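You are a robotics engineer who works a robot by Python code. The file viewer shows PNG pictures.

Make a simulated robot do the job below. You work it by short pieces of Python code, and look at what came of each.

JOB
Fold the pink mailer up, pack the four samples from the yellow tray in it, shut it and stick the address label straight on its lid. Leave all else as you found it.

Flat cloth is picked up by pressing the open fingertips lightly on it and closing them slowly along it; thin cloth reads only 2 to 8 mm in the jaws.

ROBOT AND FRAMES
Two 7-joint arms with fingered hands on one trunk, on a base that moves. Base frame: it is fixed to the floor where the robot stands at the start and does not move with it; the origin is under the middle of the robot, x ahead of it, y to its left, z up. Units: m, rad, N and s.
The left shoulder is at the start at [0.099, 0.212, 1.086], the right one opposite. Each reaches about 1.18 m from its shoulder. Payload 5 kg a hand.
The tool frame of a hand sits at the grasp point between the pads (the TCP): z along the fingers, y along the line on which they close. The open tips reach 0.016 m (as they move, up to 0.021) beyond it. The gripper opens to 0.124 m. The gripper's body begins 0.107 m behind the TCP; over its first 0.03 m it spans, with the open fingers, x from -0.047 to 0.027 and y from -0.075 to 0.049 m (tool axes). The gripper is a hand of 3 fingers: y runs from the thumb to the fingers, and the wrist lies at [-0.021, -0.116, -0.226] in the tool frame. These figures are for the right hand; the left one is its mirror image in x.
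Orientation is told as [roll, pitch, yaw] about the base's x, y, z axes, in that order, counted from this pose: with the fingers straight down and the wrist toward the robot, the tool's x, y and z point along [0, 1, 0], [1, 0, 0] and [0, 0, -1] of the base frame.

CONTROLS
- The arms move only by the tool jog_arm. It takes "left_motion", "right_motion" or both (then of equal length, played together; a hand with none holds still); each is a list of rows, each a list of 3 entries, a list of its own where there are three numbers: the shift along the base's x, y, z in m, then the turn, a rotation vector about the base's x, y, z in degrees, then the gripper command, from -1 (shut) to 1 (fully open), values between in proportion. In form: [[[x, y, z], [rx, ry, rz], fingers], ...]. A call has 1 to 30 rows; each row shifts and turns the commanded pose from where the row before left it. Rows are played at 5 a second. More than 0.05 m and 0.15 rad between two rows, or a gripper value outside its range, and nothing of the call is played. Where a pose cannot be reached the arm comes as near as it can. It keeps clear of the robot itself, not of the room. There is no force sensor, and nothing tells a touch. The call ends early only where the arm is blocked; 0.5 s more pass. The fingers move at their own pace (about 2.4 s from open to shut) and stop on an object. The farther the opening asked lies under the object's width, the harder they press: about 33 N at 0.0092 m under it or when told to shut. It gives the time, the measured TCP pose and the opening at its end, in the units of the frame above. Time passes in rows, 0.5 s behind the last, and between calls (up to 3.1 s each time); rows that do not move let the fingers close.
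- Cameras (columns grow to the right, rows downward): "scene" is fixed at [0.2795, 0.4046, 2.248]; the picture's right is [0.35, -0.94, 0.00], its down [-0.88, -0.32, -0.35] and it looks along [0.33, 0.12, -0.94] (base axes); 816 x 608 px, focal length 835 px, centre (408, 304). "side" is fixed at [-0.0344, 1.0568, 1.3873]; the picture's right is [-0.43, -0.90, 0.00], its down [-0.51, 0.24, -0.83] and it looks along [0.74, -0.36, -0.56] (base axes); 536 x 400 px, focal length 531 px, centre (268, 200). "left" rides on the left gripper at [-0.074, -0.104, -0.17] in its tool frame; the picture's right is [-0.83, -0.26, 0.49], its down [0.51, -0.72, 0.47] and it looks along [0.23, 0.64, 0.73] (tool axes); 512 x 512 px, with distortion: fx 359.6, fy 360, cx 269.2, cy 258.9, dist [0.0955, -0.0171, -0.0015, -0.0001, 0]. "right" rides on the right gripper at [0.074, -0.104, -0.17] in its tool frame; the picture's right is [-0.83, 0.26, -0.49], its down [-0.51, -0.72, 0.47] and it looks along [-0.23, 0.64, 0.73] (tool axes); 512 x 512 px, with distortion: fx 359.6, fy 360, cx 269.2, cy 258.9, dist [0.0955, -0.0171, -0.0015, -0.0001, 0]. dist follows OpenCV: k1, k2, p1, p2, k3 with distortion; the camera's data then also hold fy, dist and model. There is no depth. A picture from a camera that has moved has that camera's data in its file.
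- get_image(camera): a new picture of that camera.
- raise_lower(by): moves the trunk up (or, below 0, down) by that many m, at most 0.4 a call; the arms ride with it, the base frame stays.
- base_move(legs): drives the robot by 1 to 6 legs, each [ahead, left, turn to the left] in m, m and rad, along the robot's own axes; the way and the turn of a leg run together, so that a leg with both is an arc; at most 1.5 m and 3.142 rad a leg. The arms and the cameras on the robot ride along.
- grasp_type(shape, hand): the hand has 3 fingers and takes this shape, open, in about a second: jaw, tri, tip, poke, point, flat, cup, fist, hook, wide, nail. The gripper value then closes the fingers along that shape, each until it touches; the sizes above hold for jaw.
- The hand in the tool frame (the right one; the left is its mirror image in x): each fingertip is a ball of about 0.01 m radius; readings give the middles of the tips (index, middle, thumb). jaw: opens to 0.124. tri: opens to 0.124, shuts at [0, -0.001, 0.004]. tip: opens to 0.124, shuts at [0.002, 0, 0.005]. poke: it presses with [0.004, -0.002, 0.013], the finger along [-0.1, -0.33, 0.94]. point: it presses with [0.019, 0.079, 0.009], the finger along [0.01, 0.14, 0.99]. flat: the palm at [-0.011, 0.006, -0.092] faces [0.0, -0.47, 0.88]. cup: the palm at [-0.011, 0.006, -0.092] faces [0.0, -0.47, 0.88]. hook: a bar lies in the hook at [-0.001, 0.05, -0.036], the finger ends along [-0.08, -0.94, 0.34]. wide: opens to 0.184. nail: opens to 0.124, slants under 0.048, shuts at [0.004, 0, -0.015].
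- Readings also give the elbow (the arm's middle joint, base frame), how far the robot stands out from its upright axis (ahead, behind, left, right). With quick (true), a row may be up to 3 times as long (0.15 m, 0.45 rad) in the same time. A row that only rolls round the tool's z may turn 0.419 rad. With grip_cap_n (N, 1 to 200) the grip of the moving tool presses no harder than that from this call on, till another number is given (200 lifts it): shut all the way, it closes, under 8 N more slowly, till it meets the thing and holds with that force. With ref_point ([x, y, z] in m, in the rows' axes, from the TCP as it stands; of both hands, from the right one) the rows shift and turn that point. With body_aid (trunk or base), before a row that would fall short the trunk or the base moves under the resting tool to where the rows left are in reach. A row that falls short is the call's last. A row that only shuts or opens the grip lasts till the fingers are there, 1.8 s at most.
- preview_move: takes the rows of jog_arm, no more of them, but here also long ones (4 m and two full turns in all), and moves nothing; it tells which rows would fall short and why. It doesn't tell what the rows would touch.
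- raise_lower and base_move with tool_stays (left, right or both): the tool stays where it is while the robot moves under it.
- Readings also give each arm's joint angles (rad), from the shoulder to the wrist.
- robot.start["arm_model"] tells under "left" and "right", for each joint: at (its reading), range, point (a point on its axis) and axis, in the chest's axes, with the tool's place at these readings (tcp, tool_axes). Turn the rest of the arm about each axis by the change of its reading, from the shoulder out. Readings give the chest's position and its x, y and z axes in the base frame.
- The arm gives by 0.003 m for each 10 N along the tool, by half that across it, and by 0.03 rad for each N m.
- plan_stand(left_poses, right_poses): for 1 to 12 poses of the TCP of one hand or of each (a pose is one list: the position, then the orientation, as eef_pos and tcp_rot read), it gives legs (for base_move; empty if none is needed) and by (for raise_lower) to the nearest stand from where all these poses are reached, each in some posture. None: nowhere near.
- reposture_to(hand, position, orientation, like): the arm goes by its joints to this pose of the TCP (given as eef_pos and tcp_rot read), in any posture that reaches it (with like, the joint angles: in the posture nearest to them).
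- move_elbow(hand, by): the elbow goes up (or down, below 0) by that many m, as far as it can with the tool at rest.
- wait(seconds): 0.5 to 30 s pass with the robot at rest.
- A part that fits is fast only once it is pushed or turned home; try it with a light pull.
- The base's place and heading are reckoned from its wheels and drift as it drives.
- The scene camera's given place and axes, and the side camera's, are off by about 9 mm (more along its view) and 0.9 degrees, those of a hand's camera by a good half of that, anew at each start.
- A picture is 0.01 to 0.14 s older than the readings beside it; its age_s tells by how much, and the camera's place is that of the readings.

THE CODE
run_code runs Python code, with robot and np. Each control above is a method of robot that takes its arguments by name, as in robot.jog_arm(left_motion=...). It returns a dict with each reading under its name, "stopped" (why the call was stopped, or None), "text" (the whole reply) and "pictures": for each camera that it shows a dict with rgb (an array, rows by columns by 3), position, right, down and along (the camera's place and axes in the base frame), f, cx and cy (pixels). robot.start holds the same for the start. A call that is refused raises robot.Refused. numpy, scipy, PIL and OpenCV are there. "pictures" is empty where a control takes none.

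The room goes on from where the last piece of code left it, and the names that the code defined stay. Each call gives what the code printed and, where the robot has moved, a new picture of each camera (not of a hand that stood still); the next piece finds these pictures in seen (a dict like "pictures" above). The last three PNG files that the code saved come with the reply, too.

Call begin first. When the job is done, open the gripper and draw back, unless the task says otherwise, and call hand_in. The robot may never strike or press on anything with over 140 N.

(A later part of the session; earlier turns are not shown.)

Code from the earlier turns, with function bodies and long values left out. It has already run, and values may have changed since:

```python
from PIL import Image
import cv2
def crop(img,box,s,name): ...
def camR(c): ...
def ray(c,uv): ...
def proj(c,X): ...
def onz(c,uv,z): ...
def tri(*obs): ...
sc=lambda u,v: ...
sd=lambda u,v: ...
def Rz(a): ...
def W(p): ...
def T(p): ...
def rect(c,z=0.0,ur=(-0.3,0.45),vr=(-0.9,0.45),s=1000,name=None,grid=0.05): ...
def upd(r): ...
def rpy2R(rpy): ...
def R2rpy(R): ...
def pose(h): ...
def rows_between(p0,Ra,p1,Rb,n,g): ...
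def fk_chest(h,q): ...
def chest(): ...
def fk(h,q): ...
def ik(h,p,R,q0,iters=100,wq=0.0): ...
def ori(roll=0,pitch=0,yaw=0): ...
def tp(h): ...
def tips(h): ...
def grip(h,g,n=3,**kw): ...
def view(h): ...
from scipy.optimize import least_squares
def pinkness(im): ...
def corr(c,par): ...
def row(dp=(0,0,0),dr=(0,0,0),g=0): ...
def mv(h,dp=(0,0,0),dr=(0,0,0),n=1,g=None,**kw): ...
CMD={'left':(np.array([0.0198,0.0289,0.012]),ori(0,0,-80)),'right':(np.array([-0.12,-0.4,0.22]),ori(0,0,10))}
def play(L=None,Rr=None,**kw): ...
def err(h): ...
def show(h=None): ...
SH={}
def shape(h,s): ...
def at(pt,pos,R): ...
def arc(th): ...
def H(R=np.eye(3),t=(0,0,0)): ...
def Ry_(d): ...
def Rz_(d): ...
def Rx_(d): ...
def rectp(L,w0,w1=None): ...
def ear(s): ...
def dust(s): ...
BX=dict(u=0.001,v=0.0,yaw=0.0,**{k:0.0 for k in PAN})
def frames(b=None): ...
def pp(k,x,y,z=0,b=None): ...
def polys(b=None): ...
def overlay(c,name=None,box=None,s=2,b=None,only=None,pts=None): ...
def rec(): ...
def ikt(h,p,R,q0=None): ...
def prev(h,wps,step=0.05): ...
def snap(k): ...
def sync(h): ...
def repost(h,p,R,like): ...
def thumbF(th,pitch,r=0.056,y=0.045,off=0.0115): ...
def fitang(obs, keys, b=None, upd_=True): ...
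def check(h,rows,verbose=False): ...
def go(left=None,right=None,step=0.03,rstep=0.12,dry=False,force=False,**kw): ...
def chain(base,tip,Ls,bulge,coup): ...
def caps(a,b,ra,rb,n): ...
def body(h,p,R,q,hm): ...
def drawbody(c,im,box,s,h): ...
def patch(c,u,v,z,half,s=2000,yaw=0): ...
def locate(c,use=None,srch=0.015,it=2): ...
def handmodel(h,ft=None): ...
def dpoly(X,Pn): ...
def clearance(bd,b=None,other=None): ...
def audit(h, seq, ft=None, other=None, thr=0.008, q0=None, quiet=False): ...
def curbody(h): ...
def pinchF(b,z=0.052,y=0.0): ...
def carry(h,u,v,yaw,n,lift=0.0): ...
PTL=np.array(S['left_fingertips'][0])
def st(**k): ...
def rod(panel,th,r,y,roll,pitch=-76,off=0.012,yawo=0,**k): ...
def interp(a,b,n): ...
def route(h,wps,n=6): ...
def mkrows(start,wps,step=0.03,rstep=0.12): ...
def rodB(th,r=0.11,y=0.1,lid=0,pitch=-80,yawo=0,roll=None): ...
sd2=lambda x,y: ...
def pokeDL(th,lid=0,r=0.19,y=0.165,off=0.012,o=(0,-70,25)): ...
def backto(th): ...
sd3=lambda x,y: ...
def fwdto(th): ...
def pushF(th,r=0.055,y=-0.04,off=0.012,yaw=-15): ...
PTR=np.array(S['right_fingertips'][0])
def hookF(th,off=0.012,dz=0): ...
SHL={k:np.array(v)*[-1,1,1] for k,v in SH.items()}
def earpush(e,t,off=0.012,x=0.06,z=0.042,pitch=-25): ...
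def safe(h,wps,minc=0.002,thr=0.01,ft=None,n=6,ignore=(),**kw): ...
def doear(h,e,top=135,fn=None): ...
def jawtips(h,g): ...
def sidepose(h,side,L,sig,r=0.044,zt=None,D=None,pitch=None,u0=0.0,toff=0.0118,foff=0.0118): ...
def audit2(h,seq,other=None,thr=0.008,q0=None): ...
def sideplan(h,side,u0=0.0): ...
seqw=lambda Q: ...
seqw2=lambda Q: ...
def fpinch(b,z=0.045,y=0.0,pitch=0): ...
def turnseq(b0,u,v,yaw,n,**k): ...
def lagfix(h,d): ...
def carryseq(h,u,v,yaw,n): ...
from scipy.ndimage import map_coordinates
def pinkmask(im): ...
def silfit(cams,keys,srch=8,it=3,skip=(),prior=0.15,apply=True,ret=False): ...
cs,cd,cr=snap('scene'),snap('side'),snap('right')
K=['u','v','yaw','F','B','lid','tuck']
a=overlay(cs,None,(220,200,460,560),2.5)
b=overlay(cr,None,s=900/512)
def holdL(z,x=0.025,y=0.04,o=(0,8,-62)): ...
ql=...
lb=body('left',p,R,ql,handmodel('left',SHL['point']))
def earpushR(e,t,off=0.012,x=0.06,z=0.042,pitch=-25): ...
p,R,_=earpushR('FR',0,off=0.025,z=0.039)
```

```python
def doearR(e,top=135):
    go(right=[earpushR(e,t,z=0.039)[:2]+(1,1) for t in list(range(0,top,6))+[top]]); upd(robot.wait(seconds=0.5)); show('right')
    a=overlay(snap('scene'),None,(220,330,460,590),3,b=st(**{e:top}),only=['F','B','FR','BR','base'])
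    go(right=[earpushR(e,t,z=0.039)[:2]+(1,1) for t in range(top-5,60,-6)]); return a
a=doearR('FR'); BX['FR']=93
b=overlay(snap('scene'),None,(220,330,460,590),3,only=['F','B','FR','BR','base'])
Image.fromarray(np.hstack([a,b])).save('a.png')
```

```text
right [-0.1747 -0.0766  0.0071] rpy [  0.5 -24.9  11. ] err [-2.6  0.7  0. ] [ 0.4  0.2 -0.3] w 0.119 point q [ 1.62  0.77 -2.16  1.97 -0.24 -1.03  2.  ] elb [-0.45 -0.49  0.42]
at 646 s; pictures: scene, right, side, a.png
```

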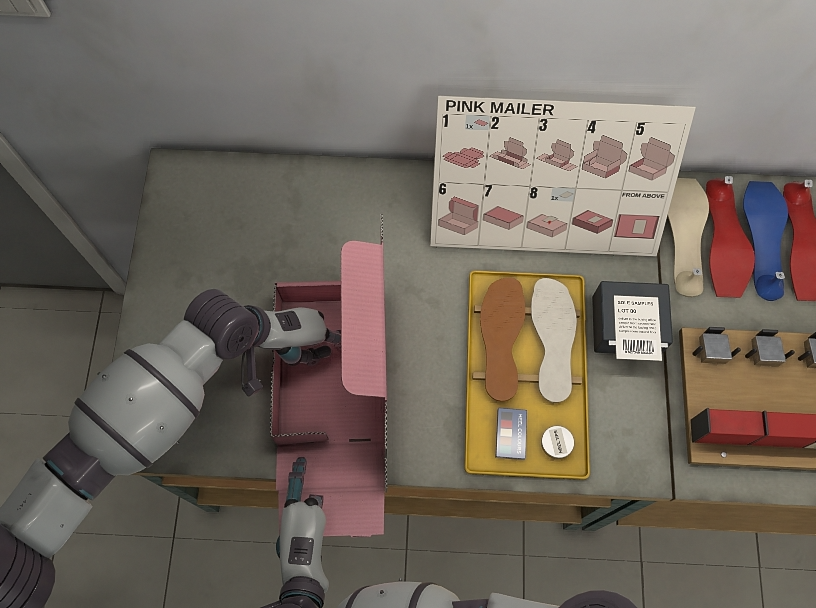

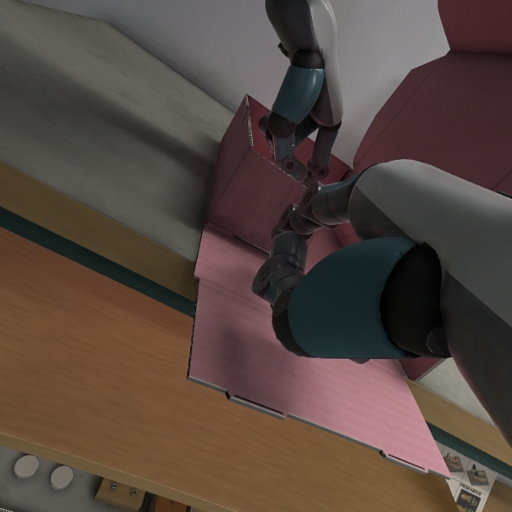

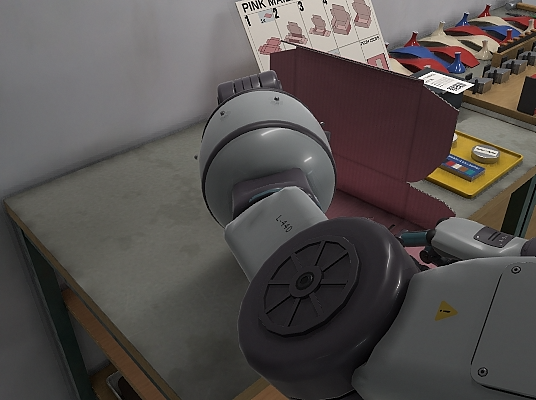

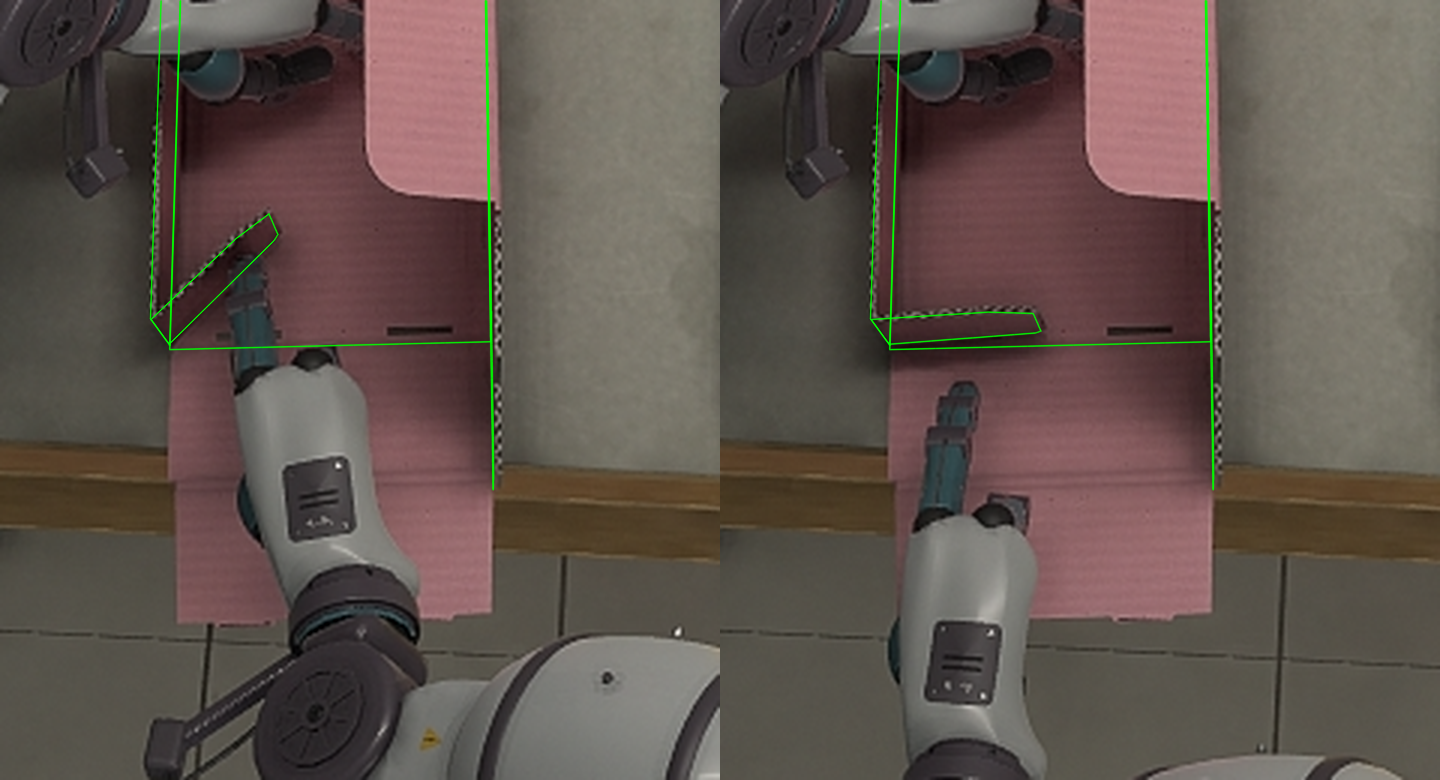

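```python
locate(snap('scene'),use=['base','R','Ri'],srch=0.008); BX['yaw']=-85.1
print(BX['u'],BX['v'])
p0,R0c=CMD['right']; p,R,_=earpushR('BR',0,off=0.025,z=0.039)
safe('right',[(p0+[-0.07,0,0.02],R0c,1),(p+[-0.07,0,0.02],R,1),(p,R,1)],ft=SH['point']); show('right')
audit('right',[earpushR('BR',t,z=0.039) for t in range(0,136,6)],ft=SH['point'],other=curbody('left'),thr=0.012)
overlay(snap('scene'),'a.png',(220,330,460,590),3,only=['F','B','FR','BR','base','Ri']);
```

```text
box [ -0.0031  -0.0877 -87.2239] 2 0.22
-0.0031454178431644378 -0.08771997235378651
right ikerr 0.000 margin (0.14, 17, 7) q [ 1.64  1.24 -2.18  1.84 -1.58 -0.25  2.86] 
right [-0.2307 -0.2785  0.0083] rpy [  0.5 -24.8  38.4] err [-3.3  0.8  2. ] [ 0.2  0.5 -0.3] w 0.119 point q [ 1.44  1.28 -1.92  1.86 -1.59 -0.16  2.83] elb [-0.65 -0.63  0.44]
right ikerr 0.000 margin (0.3, 0, 7) q [ 1.53  0.86 -2.04  2.   -0.18 -1.19  1.98] indextip-BR 1@22; index-BR 8@0
at 650 s; pictures: scene, right, left, side, a.png
```

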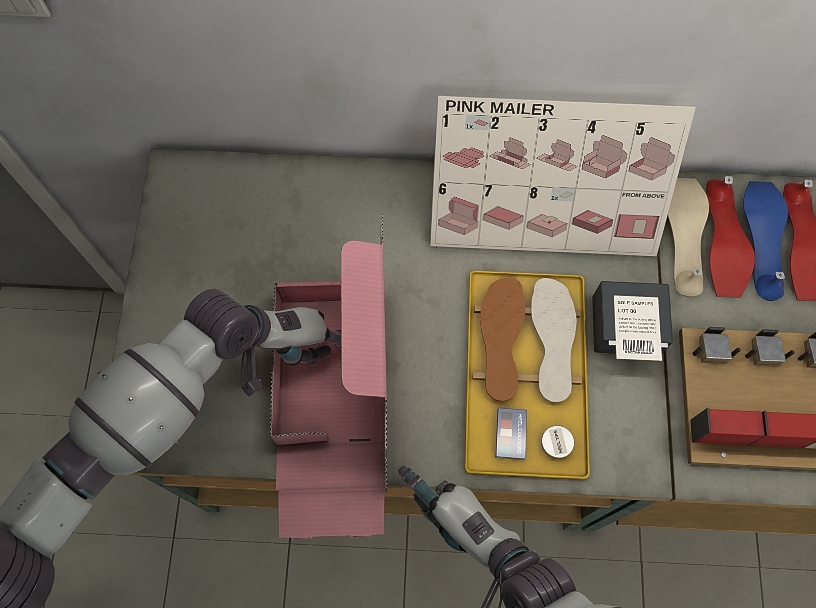

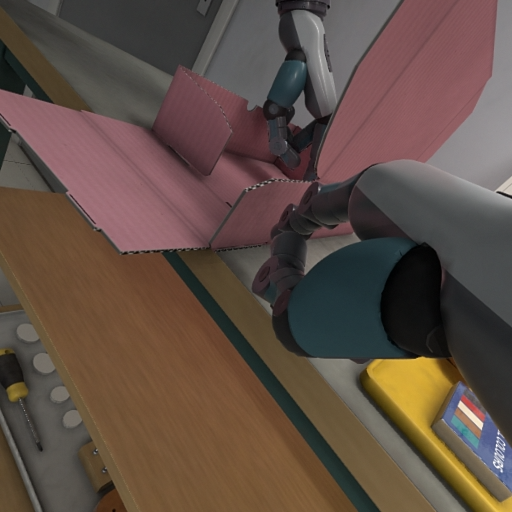

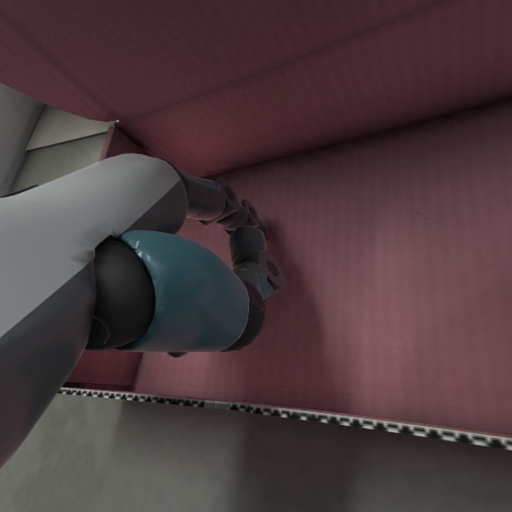

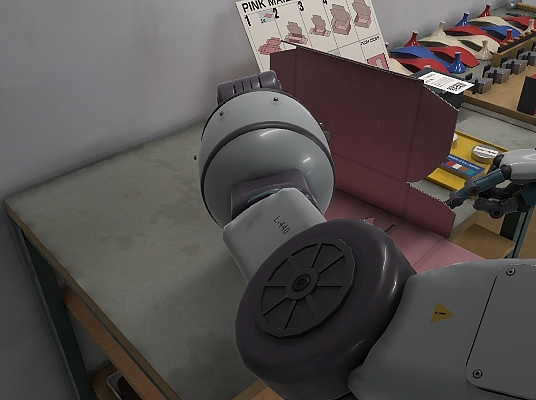

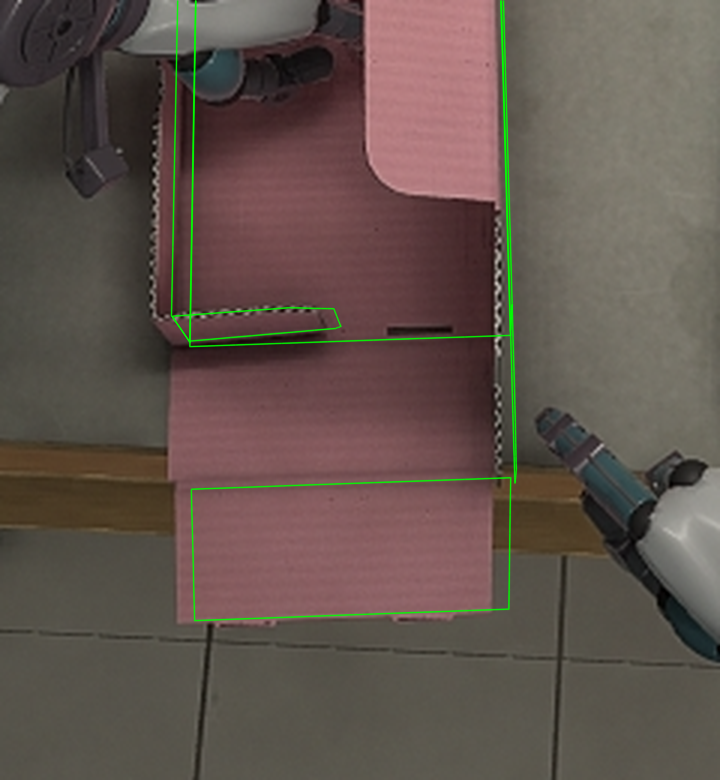

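```python
BX.update(u=-0.0063,v=-0.078,yaw=-85.3)
cs,cd,cr=snap('scene'),snap('side'),snap('right')
silfit([cs,cr],['u','v','yaw','F','B','lid','FR'])
p,R,_=earpushR('BR',0,off=0.016,z=0.039); go(right=[(p,R,1,2)])
a=doearR('BR'); BX['BR']=93
b=overlay(snap('scene'),None,(220,330,460,590),3,only=['F','B','FR','BR','base','Ri'])
Image.fromarray(np.hstack([a,b])).save('a.png')
```

```text
fit {'u': -0.0048, 'v': -0.0837, 'yaw': -86.3, 'F': 87.4, 'B': 92.0, 'lid': -4.7, 'FR': 93.0} n 542 med 1.12
right [-0.1731 -0.1409  0.0076] rpy [  0.1 -24.8  -4.6] err [-1.6  1.1  2.4] [ 0.1  0.2 -0.1] w 0.119 point q [ 1.51  0.83 -2.03  1.99 -0.15 -1.24  1.98] elb [-0.48 -0.51  0.39]
at 659 s; pictures: scene, right, side, a.png
```

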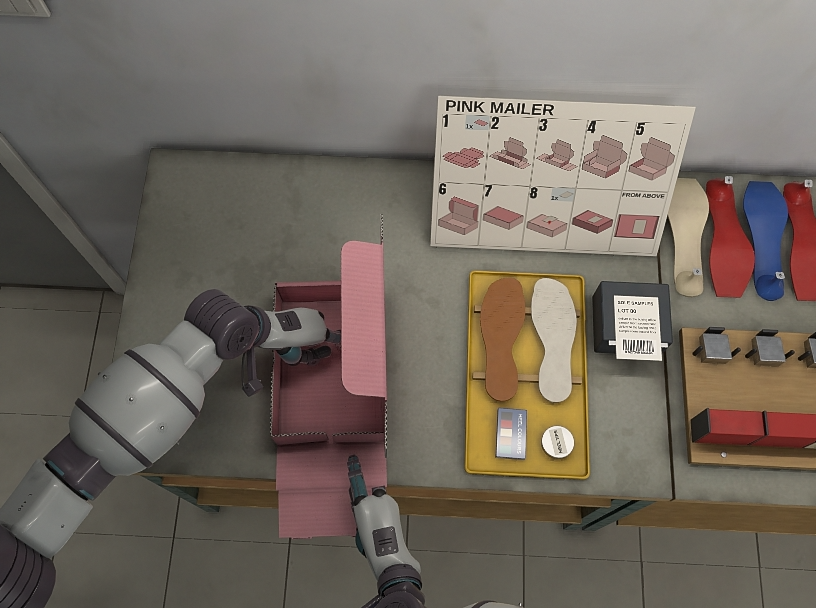

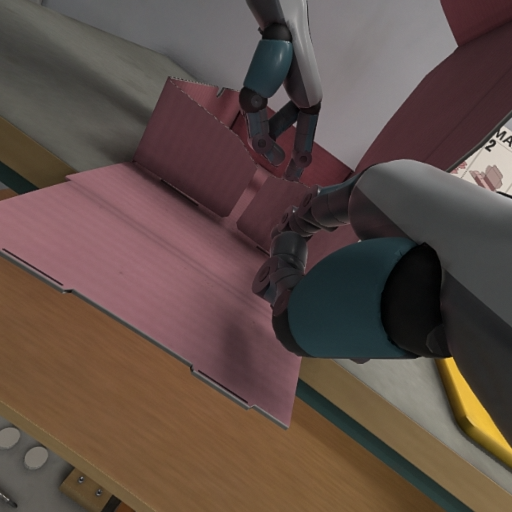

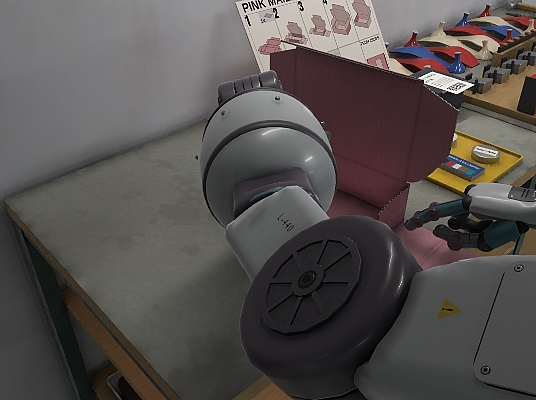

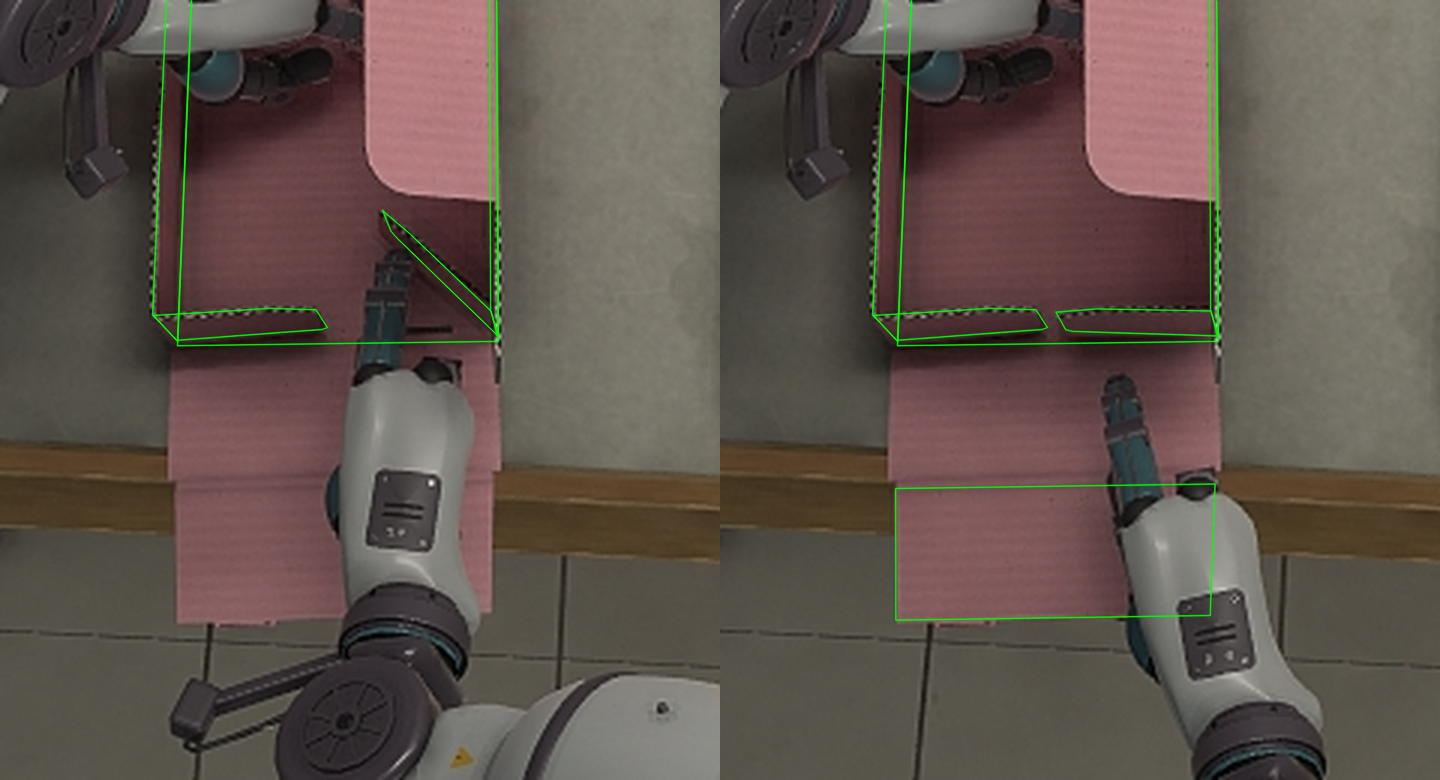

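```python
BX.update(u=-0.0063,v=-0.0785,yaw=-85.2,F=89.5,B=88.3,lid=-0.5,FR=92,BR=92)
p0,R0c=CMD['right']
safe('right',[(p0+[-0.10,0,0.03],R0c,1),(np.array([-0.40,-0.12,0.03]),Rz_(5)@ori(0,-55,0),1)],ft=SH['point']); shape('right','jaw'); show('right')
cs,cr,cl=snap('scene'),snap('right'),snap('left')
a=overlay(cs,None,(240,260,420,560),3); b=overlay(cr,None,s=900/512)
Image.fromarray(np.hstack([a,b])).save('a.png')
A,Bp=sideplan('right','R')
for s in A[::4]+Bp[::3]: print(s[0].round(3),round(s[3],2),round(s[4],1),s[2]['R'],s[2]['Rs'])
```

```text
right ikerr 0.000 margin (0.2, 6, 4) q [ 1.12  0.9  -2.19  2.2  -1.17 -1.72  2.04] 
right [-0.4028 -0.1195  0.0285] rpy [  0.8 -54.4   4.7] err [-2.8  0.5 -1.5] [0.4 0.6 0.4] w 0.1165 jaw q [ 1.06  0.92 -2.12  2.21 -1.19 -1.67  2.02] elb [-0.59 -0.54  0.29]
[-0.264 -0.1   -0.036] -0.52 -100.0 0 0.0
[-0.262 -0.1    0.005] -0.52 -100.0 16 4.0
[-0.246 -0.099  0.043] -0.52 -100.0 32 8.0
[-0.224 -0.097  0.071] -0.52 -96.8 48 9.0
[-0.197 -0.095  0.085] -0.35 -90.4 64 9.0
[-0.169 -0.092  0.086] -0.03 -82.4 80 9.0
[-0.149 -0.091  0.085] 0.05 -79.8 90 9.0
[-0.142 -0.09   0.085] 0.05 -69.4 90 18.0
[-0.135 -0.089  0.081] 0.05 -59.5 90 27.0
[-0.129 -0.089  0.078] -0.03 -48.0 90 36.0
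[-0.125 -0.088  0.072] -0.11 -36.8 90 45.0
[-0.124 -0.088  0.064] -0.19 -27.4 90 54.0
[-0.124 -0.088  0.057] -0.32 -16.3 90 63.0
[-0.127 -0.089  0.045] -0.44 -15.8 90 72.0
[-0.133 -0.089  0.041] -0.6 -3 90 81.0
[-0.138 -0.09   0.035] -0.84 -3 90 90.0
at 663 s; pictures: scene, right, left, side, a.png
```

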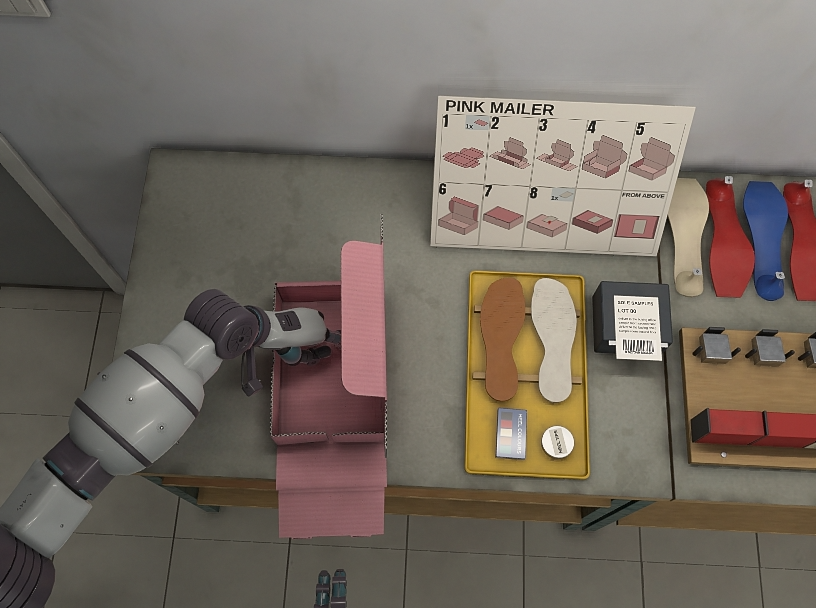

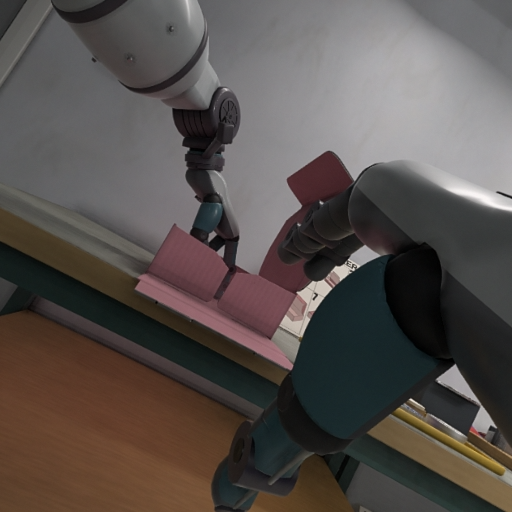

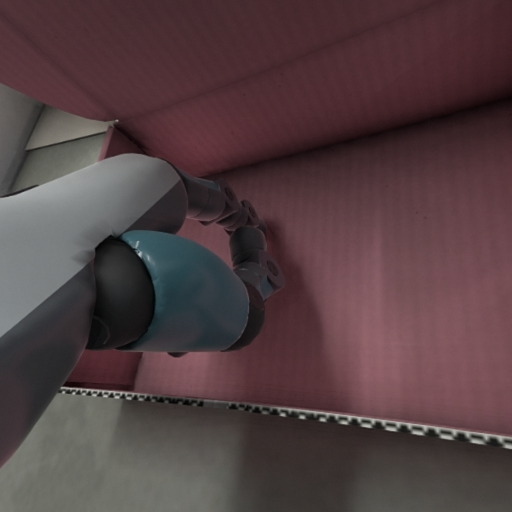

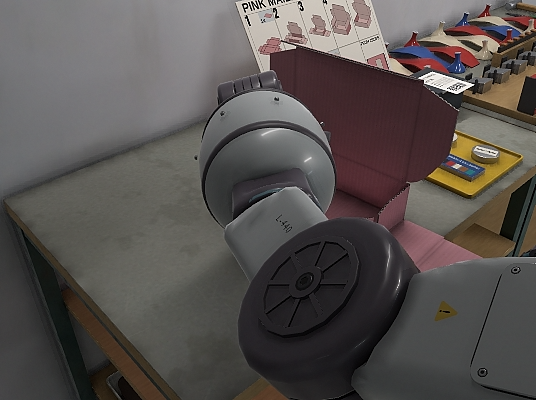

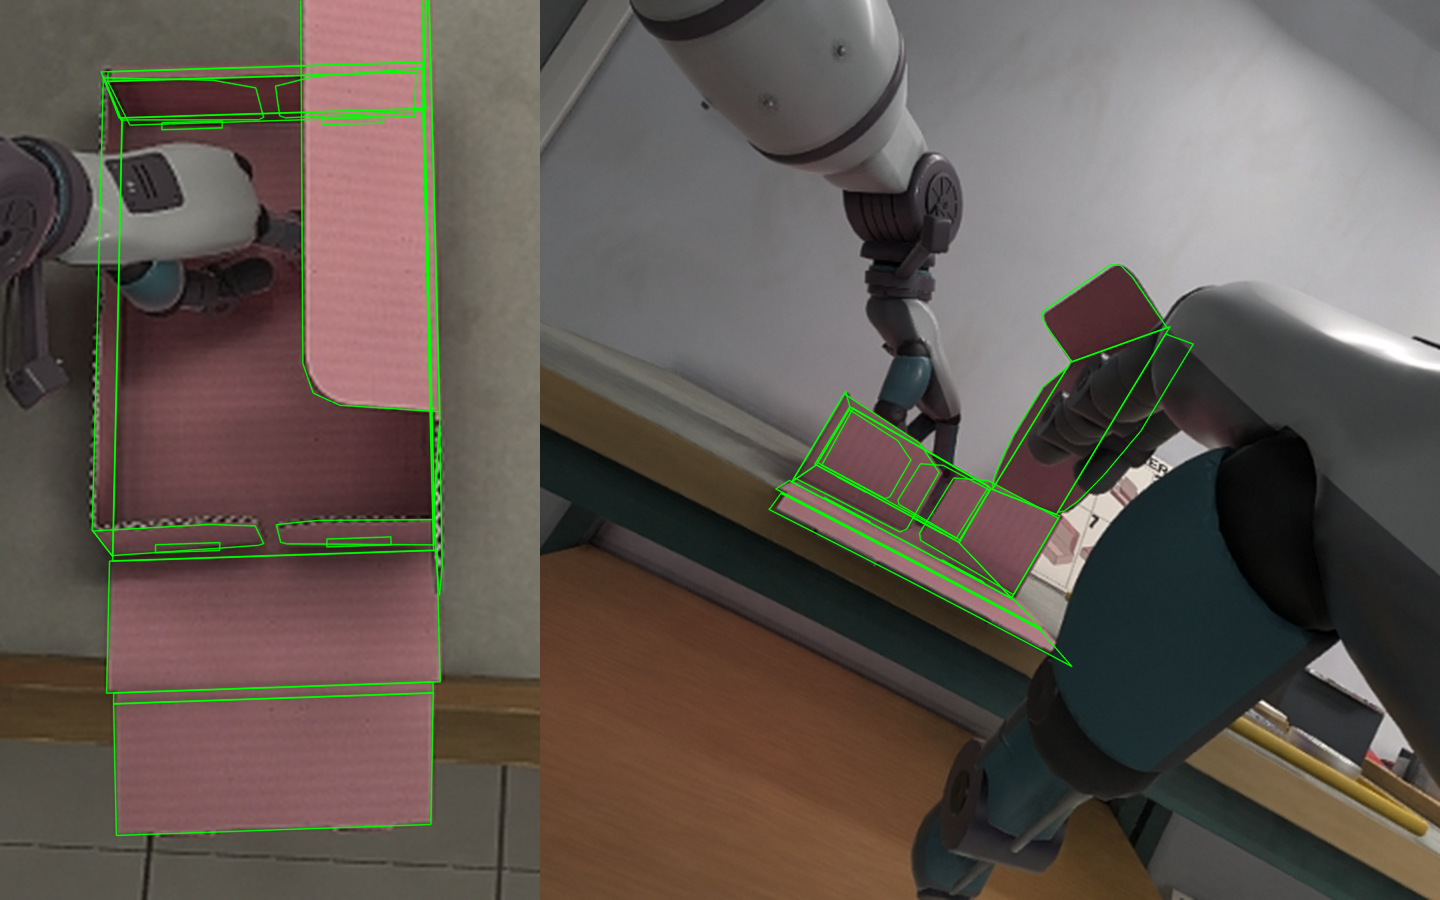

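```python
BX['u']=-0.0055
A,Bp=sideplan('right','R')
p0,Ra,_,g0,_=A[0]
app=[(p0+[-0.10,0,-0.032],Ra,g0),(p0+[-0.08,0,-0.032],Ra,g0),(p0+[0,0,-0.032],Ra,g0)]
q,_,_,_=audit('right',route('right',app),ft=jawtips('right',g0),thr=0.02,other=curbody('left'))
for s in (A+Bp)[::3]:
    q,w,e,mm=audit('right',[s[:3]],ft=jawtips('right',s[3]),thr=0.006,other=curbody('left'),q0=q)
prev('right',app+[(s[0],s[1],s[3]) for s in (A+Bp)[::3]])
```

```text
right ikerr 0.000 margin (0.0, 4, 6) q [ 0.78  0.48 -1.72  1.12 -1.74 -1.92  2.5 ] middle-Ri 11@17
right ikerr 0.000 margin (0.11, 0, 6) q [ 0.8   0.54 -1.72  1.24 -1.75 -1.9   2.43] index-Ri -11@0; middletip-Ri -8@0; middle-Ri -7@0; indextip-Ri -5@0
right ikerr 0.000 margin (0.14, 0, 6) q [ 0.83  0.59 -1.73  1.36 -1.76 -1.87  2.37] middle-Ri -11@0; middletip-Ri -5@0; index-Ri -4@0; indextip-Ri -1@0
right ikerr 0.000 margin (0.17, 0, 6) q [ 0.86  0.63 -1.72  1.44 -1.76 -1.84  2.33] middle-Ri -4@0; middletip-Ri -1@0; indextip-Ri 0@0; index-Ri 4@0
right ikerr 0.000 margin (0.21, 0, 6) q [ 0.89  0.65 -1.71  1.5  -1.74 -1.8   2.31] middletip-Ri 0@0; indextip-Ri 0@0; middle-Ri 4@0
right ikerr 0.000 margin (0.28, 0, 6) q [ 0.92  0.68 -1.7   1.57 -1.69 -1.73  2.28] middletip-Ri 0@0; indextip-Ri 0@0
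right ikerr 0.000 margin (0.37, 0, 6) q [ 0.95  0.72 -1.69  1.64 -1.61 -1.64  2.25] middletip-Ri 0@0; indextip-Ri 0@0
right ikerr 0.000 margin (0.45, 0, 6) q [ 0.98  0.73 -1.68  1.68 -1.52 -1.56  2.24] middletip-Ri 0@0; indextip-Ri 0@0
right ikerr 0.000 margin (0.55, 0, 6) q [ 1.01  0.75 -1.66  1.73 -1.4  -1.46  2.2 ] middletip-Ri 0@0; indextip-Ri 0@0
right ikerr 0.000 margin (0.61, 0, 6) q [ 1.03  0.76 -1.65  1.74 -1.33 -1.4   2.18] middletip-Ri 0@0; indextip-Ri 0@0; thumbtip-R 2@0
right ikerr 0.000 margin (0.68, 0, 4) q [ 1.06  0.8  -1.63  1.84 -1.13 -1.28  2.08] middletip-Ri 0@0; indextip-Ri 0@0; thumbtip-R 2@0
right ikerr 0.000 margin (0.61, 0, 4) q [ 1.1   0.82 -1.61  1.9  -0.91 -1.19  1.98] middletip-Ri 0@0; indextip-Ri 0@0; thumbtip-R 2@0
right ikerr 0.000 margin (0.57, 0, 4) q [ 1.15  0.84 -1.59  1.95 -0.63 -1.12  1.84] middletip-Ri 0@0; indextip-Ri 0@0; thumbtip-R 2@0
right ikerr 0.000 margin (0.55, 0, 4) q [ 1.22  0.84 -1.58  1.96 -0.36 -1.08  1.71] middletip-Ri 0@0; indextip-Ri 0@0; thumbtip-R 1@0
right ikerr 0.000 margin (0.56, 0, 4) q [ 1.27  0.84 -1.59  1.95 -0.17 -1.06  1.63] middletip-Ri 0@0; indextip-Ri 0@0; thumbtip-R 1@0
right ikerr 0.000 margin (0.6, 0, 4) q [ 1.37  0.82 -1.61  1.92  0.19 -1.05  1.47] middletip-Ri 0@0; indextip-Ri 0@0; thumbtip-R 1@0
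right ikerr 0.000 margin (0.65, 0, 4) q [ 1.44  0.79 -1.63  1.86  0.46 -1.05  1.34] middletip-Ri 0@0; indextip-Ri 0@0; thumbtip-R 1@0
right ikerr 0.000 margin (0.66, 0, 4) q [ 1.44  0.79 -1.63  1.85  0.5  -1.05  1.32] middletip-Ri 0@0; indextip-Ri 0@0; thumbtip-R 2@0
every row is in reach
at 665 s; pictures: scene, left, side
```

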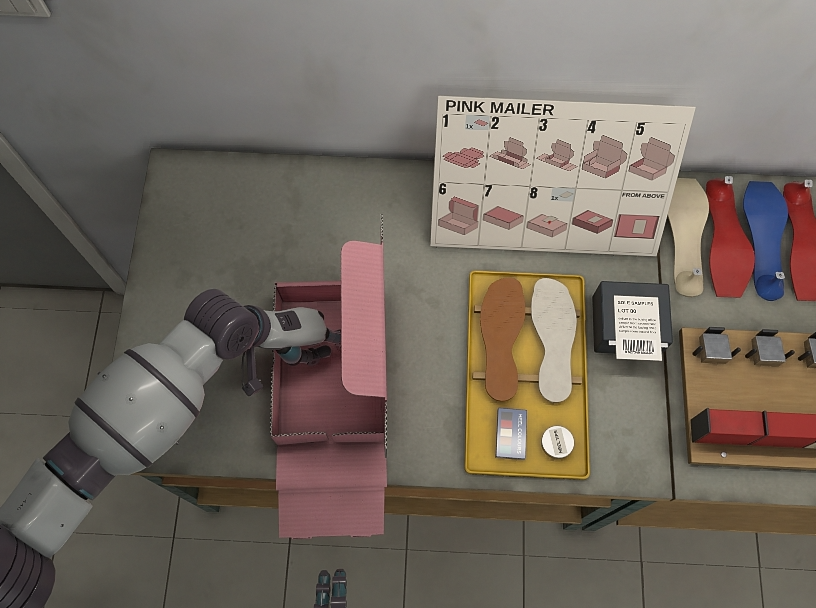

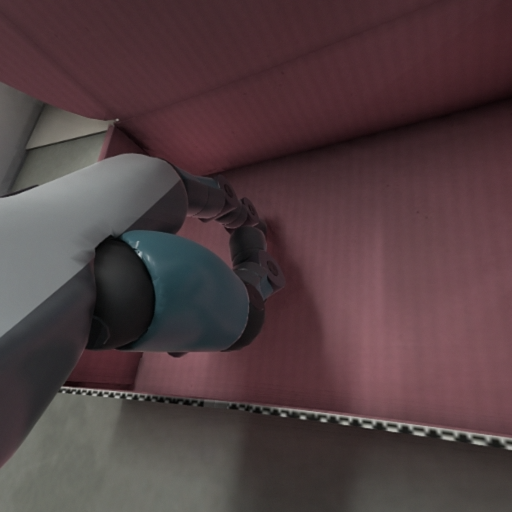

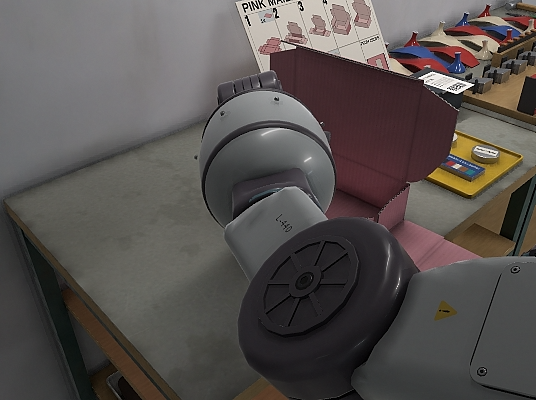

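```python
mv('left',(0,0,-0.0015))
grip('right',g0,3)
go(right=app[:2],force=True); show()
go(right=app[2:],force=True); show('right')
```

```text
right margin 0.0 (5, np.int64(6)) [ 0.71  0.54 -1.76  1.25 -1.82 -1.99  2.38]
left [ 0.0113 -0.0247  0.0194] rpy [ -0.1   6.7 -57.8] err [0.7 0.7 5.4] [-1.2 -0.6 -0.1] w 0.1193 point q [ 1.32  0.18 -1.12  0.92  1.18 -1.03 -0.44] elb [-0.39  0.3   0.3 ]
right [-0.3453 -0.0976 -0.0691] rpy [ 178.9  -79.9 -173.7] err [-1.7  2.6 -0.9] [ 0.2 -0.1  0.4] w 0.0311 jaw q [ 0.59  0.54 -1.54  1.25 -1.96 -1.88  2.43] elb [-0.67 -0.4   0.12]
right [-0.2666 -0.0983 -0.0666] rpy [ 179.   -79.9 -173.7] err [-2.9  1.9  1.6] [ 0.2 -0.1  0.5] w 0.0311 jaw q [ 0.63  0.48 -1.44  1.12 -1.94 -1.79  2.54] elb [-0.64 -0.37  0.11]
at 674 s; pictures: scene, right, left, side
```

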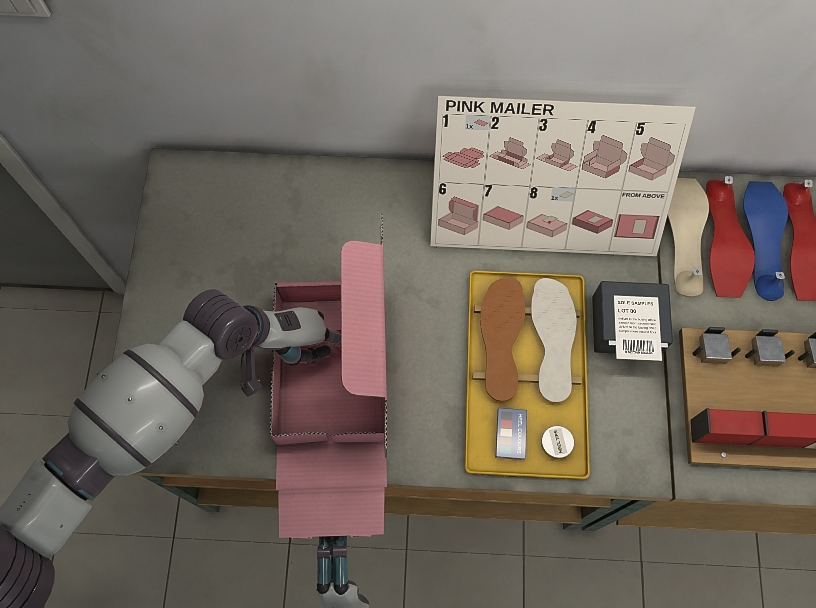

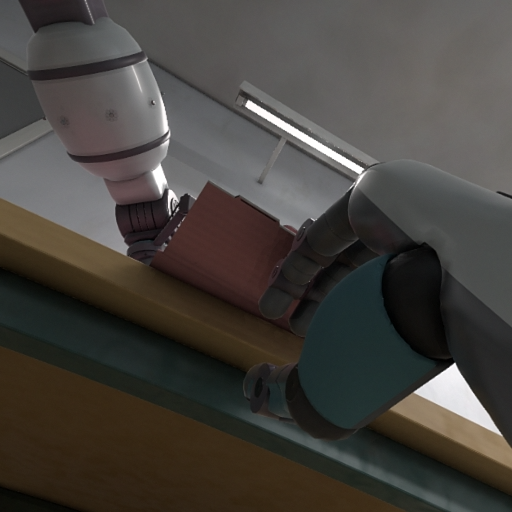

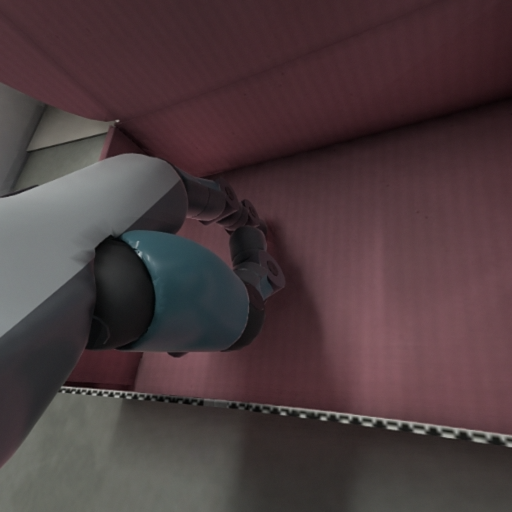

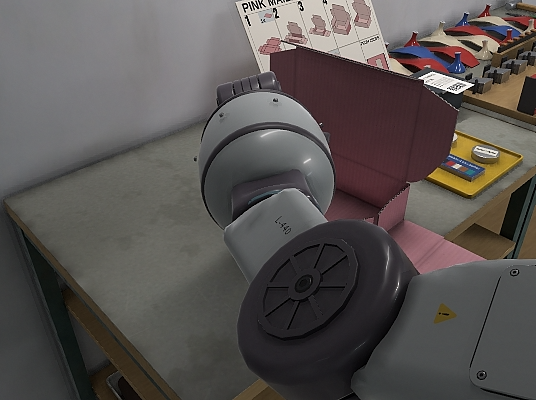

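```python
go(right=[(A[0][0],A[0][1],A[0][3],3)]+[(s[0],s[1],s[3],1) for s in A[1:]],force=True); upd(robot.wait(seconds=0.5)); show()
b=A[-1][2]
cs,cr,cd=snap('scene'),snap('right'),snap('side')
a=overlay(cs,None,(240,260,420,560),3,b=b); b_=overlay(cr,None,s=900/512,b=b,only=['R','Ri'])
Image.fromarray(np.hstack([a,b_])).save('a.png')
```

```text
left [ 0.0112 -0.0246  0.0194] rpy [ -0.1   6.6 -57.7] err [0.6 0.8 5.4] [-1.2 -0.7 -0. ] w 0.0 point q [ 1.32  0.18 -1.12  0.92  1.18 -1.03 -0.44] elb [-0.39  0.3   0.3 ]
right [-0.1546 -0.0895  0.0887] rpy [  1.1 -77.7   3.9] err [-0.9  1.4  0.5] [0.2 0.3 0.1] w 0.0598 jaw q [ 0.77  0.74 -1.32  1.75 -1.49 -1.23  2.16] elb [-0.61 -0.48  0.19]
at 680 s; pictures: scene, right, side, a.png
```

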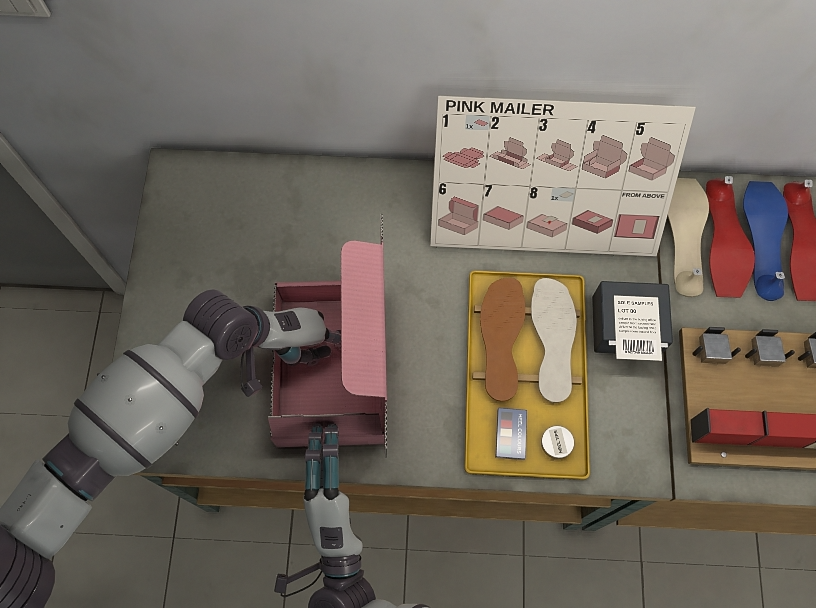

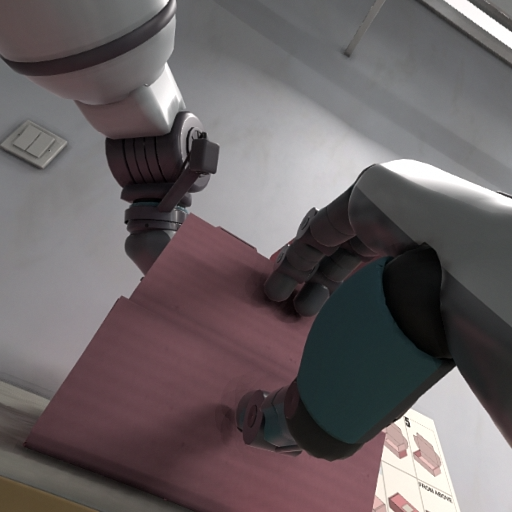

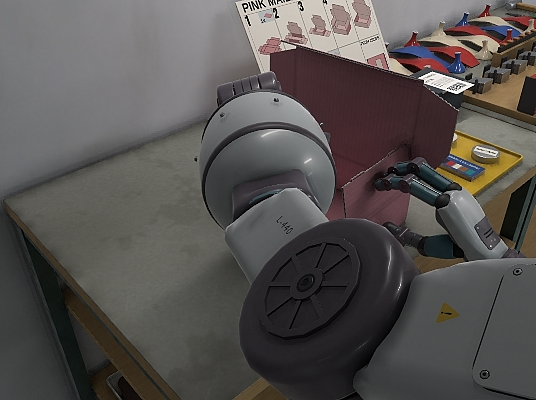

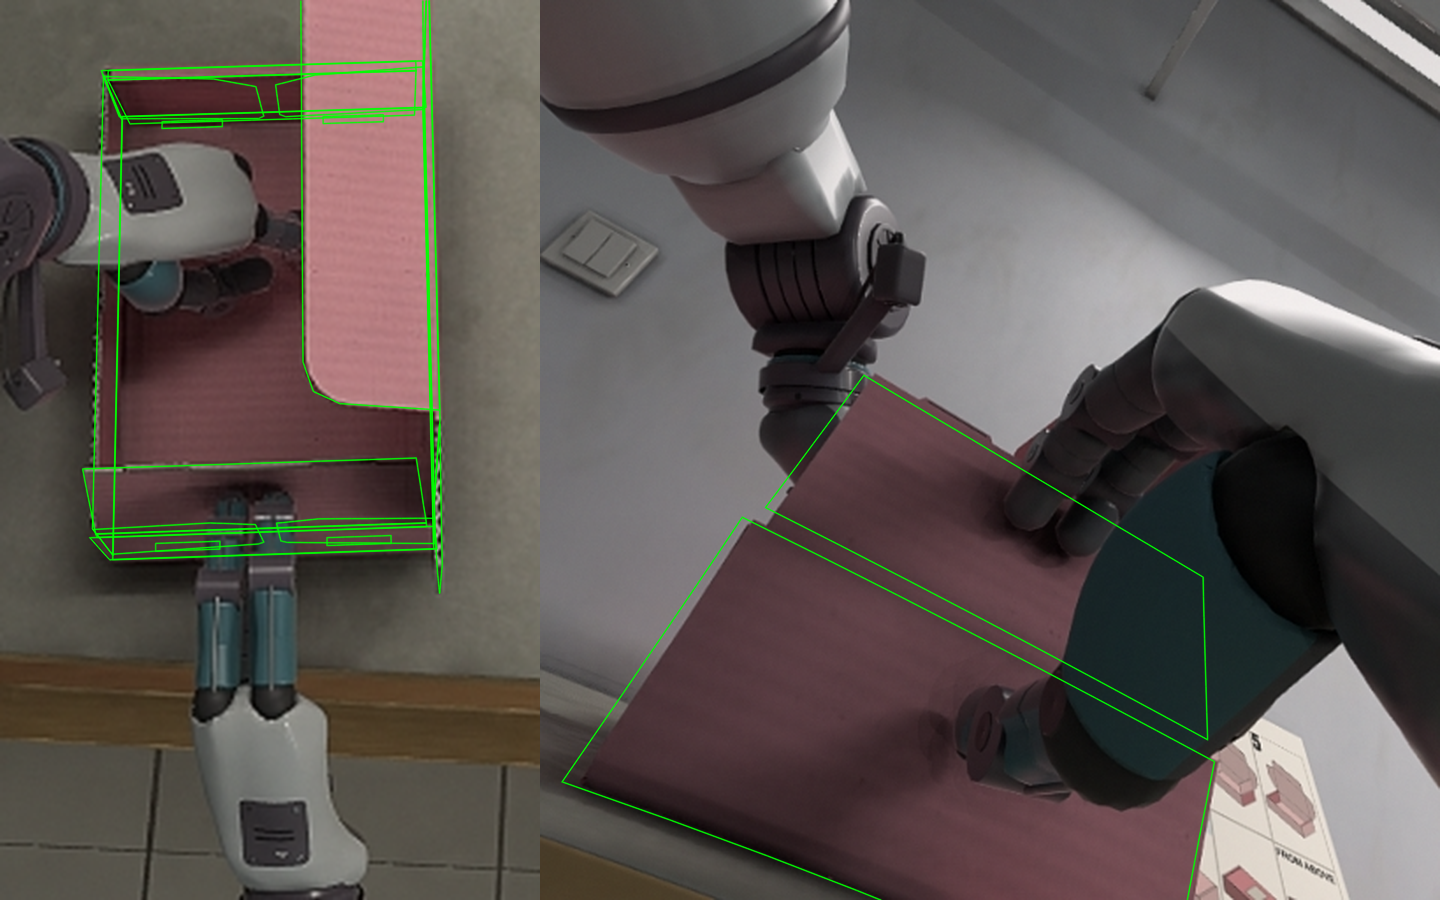

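```python
BX.update(R=88,Rs=9,Ri=9)
silfit([cr],['u','v','R','Ri'],apply=False,srch=12)
silfit([cs],['u','v','yaw'],apply=False,skip=('F','lid','DL','DR','B'))
BX['u']=-0.004
A,Bp=sideplan('right','R')
k=[i for i,s in enumerate(Bp) if s[2]['Rs']*2<=126]
go(right=[(Bp[i][0],Bp[i][1],Bp[i][3],1) for i in k],force=True); upd(robot.wait(seconds=0.5)); show()
b=Bp[k[-1]][2]
cs,cr,cd=snap('scene'),snap('right'),snap('side')
a=overlay(cs,None,(240,260,420,560),3,b=b,only=['R','Ri','base']); b_=overlay(cr,None,s=900/512,b=b,only=['R','Ri'])
Image.fromarray(np.hstack([a,b_])).save('a.png')
```

```text
fit {'u': -0.0032, 'v': -0.0812, 'R': 87.1, 'Ri': 5.4} n 59 med 0.24
fit {'u': -0.0044, 'v': -0.0792, 'yaw': -85.5} n 129 med 0.57
left [ 0.0114 -0.0248  0.0195] rpy [ -0.1   6.7 -57.8] err [0.8 0.5 5.5] [-1.1 -0.6 -0.1] w 0.1189 point q [ 1.32  0.18 -1.12  0.92  1.18 -1.03 -0.44] elb [-0.39  0.3   0.3 ]
right [-0.1228 -0.0882  0.0581] rpy [  0.2 -15.9   4.7] err [-1.   0.2  1.1] [ 0.1  0.4 -0.1] w 0.0409 jaw q [ 1.13  0.8  -1.3   1.92  0.17 -1.08  1.27] elb [-0.53 -0.5   0.29]
at 685 s; pictures: scene, right, left, side, a.png
```

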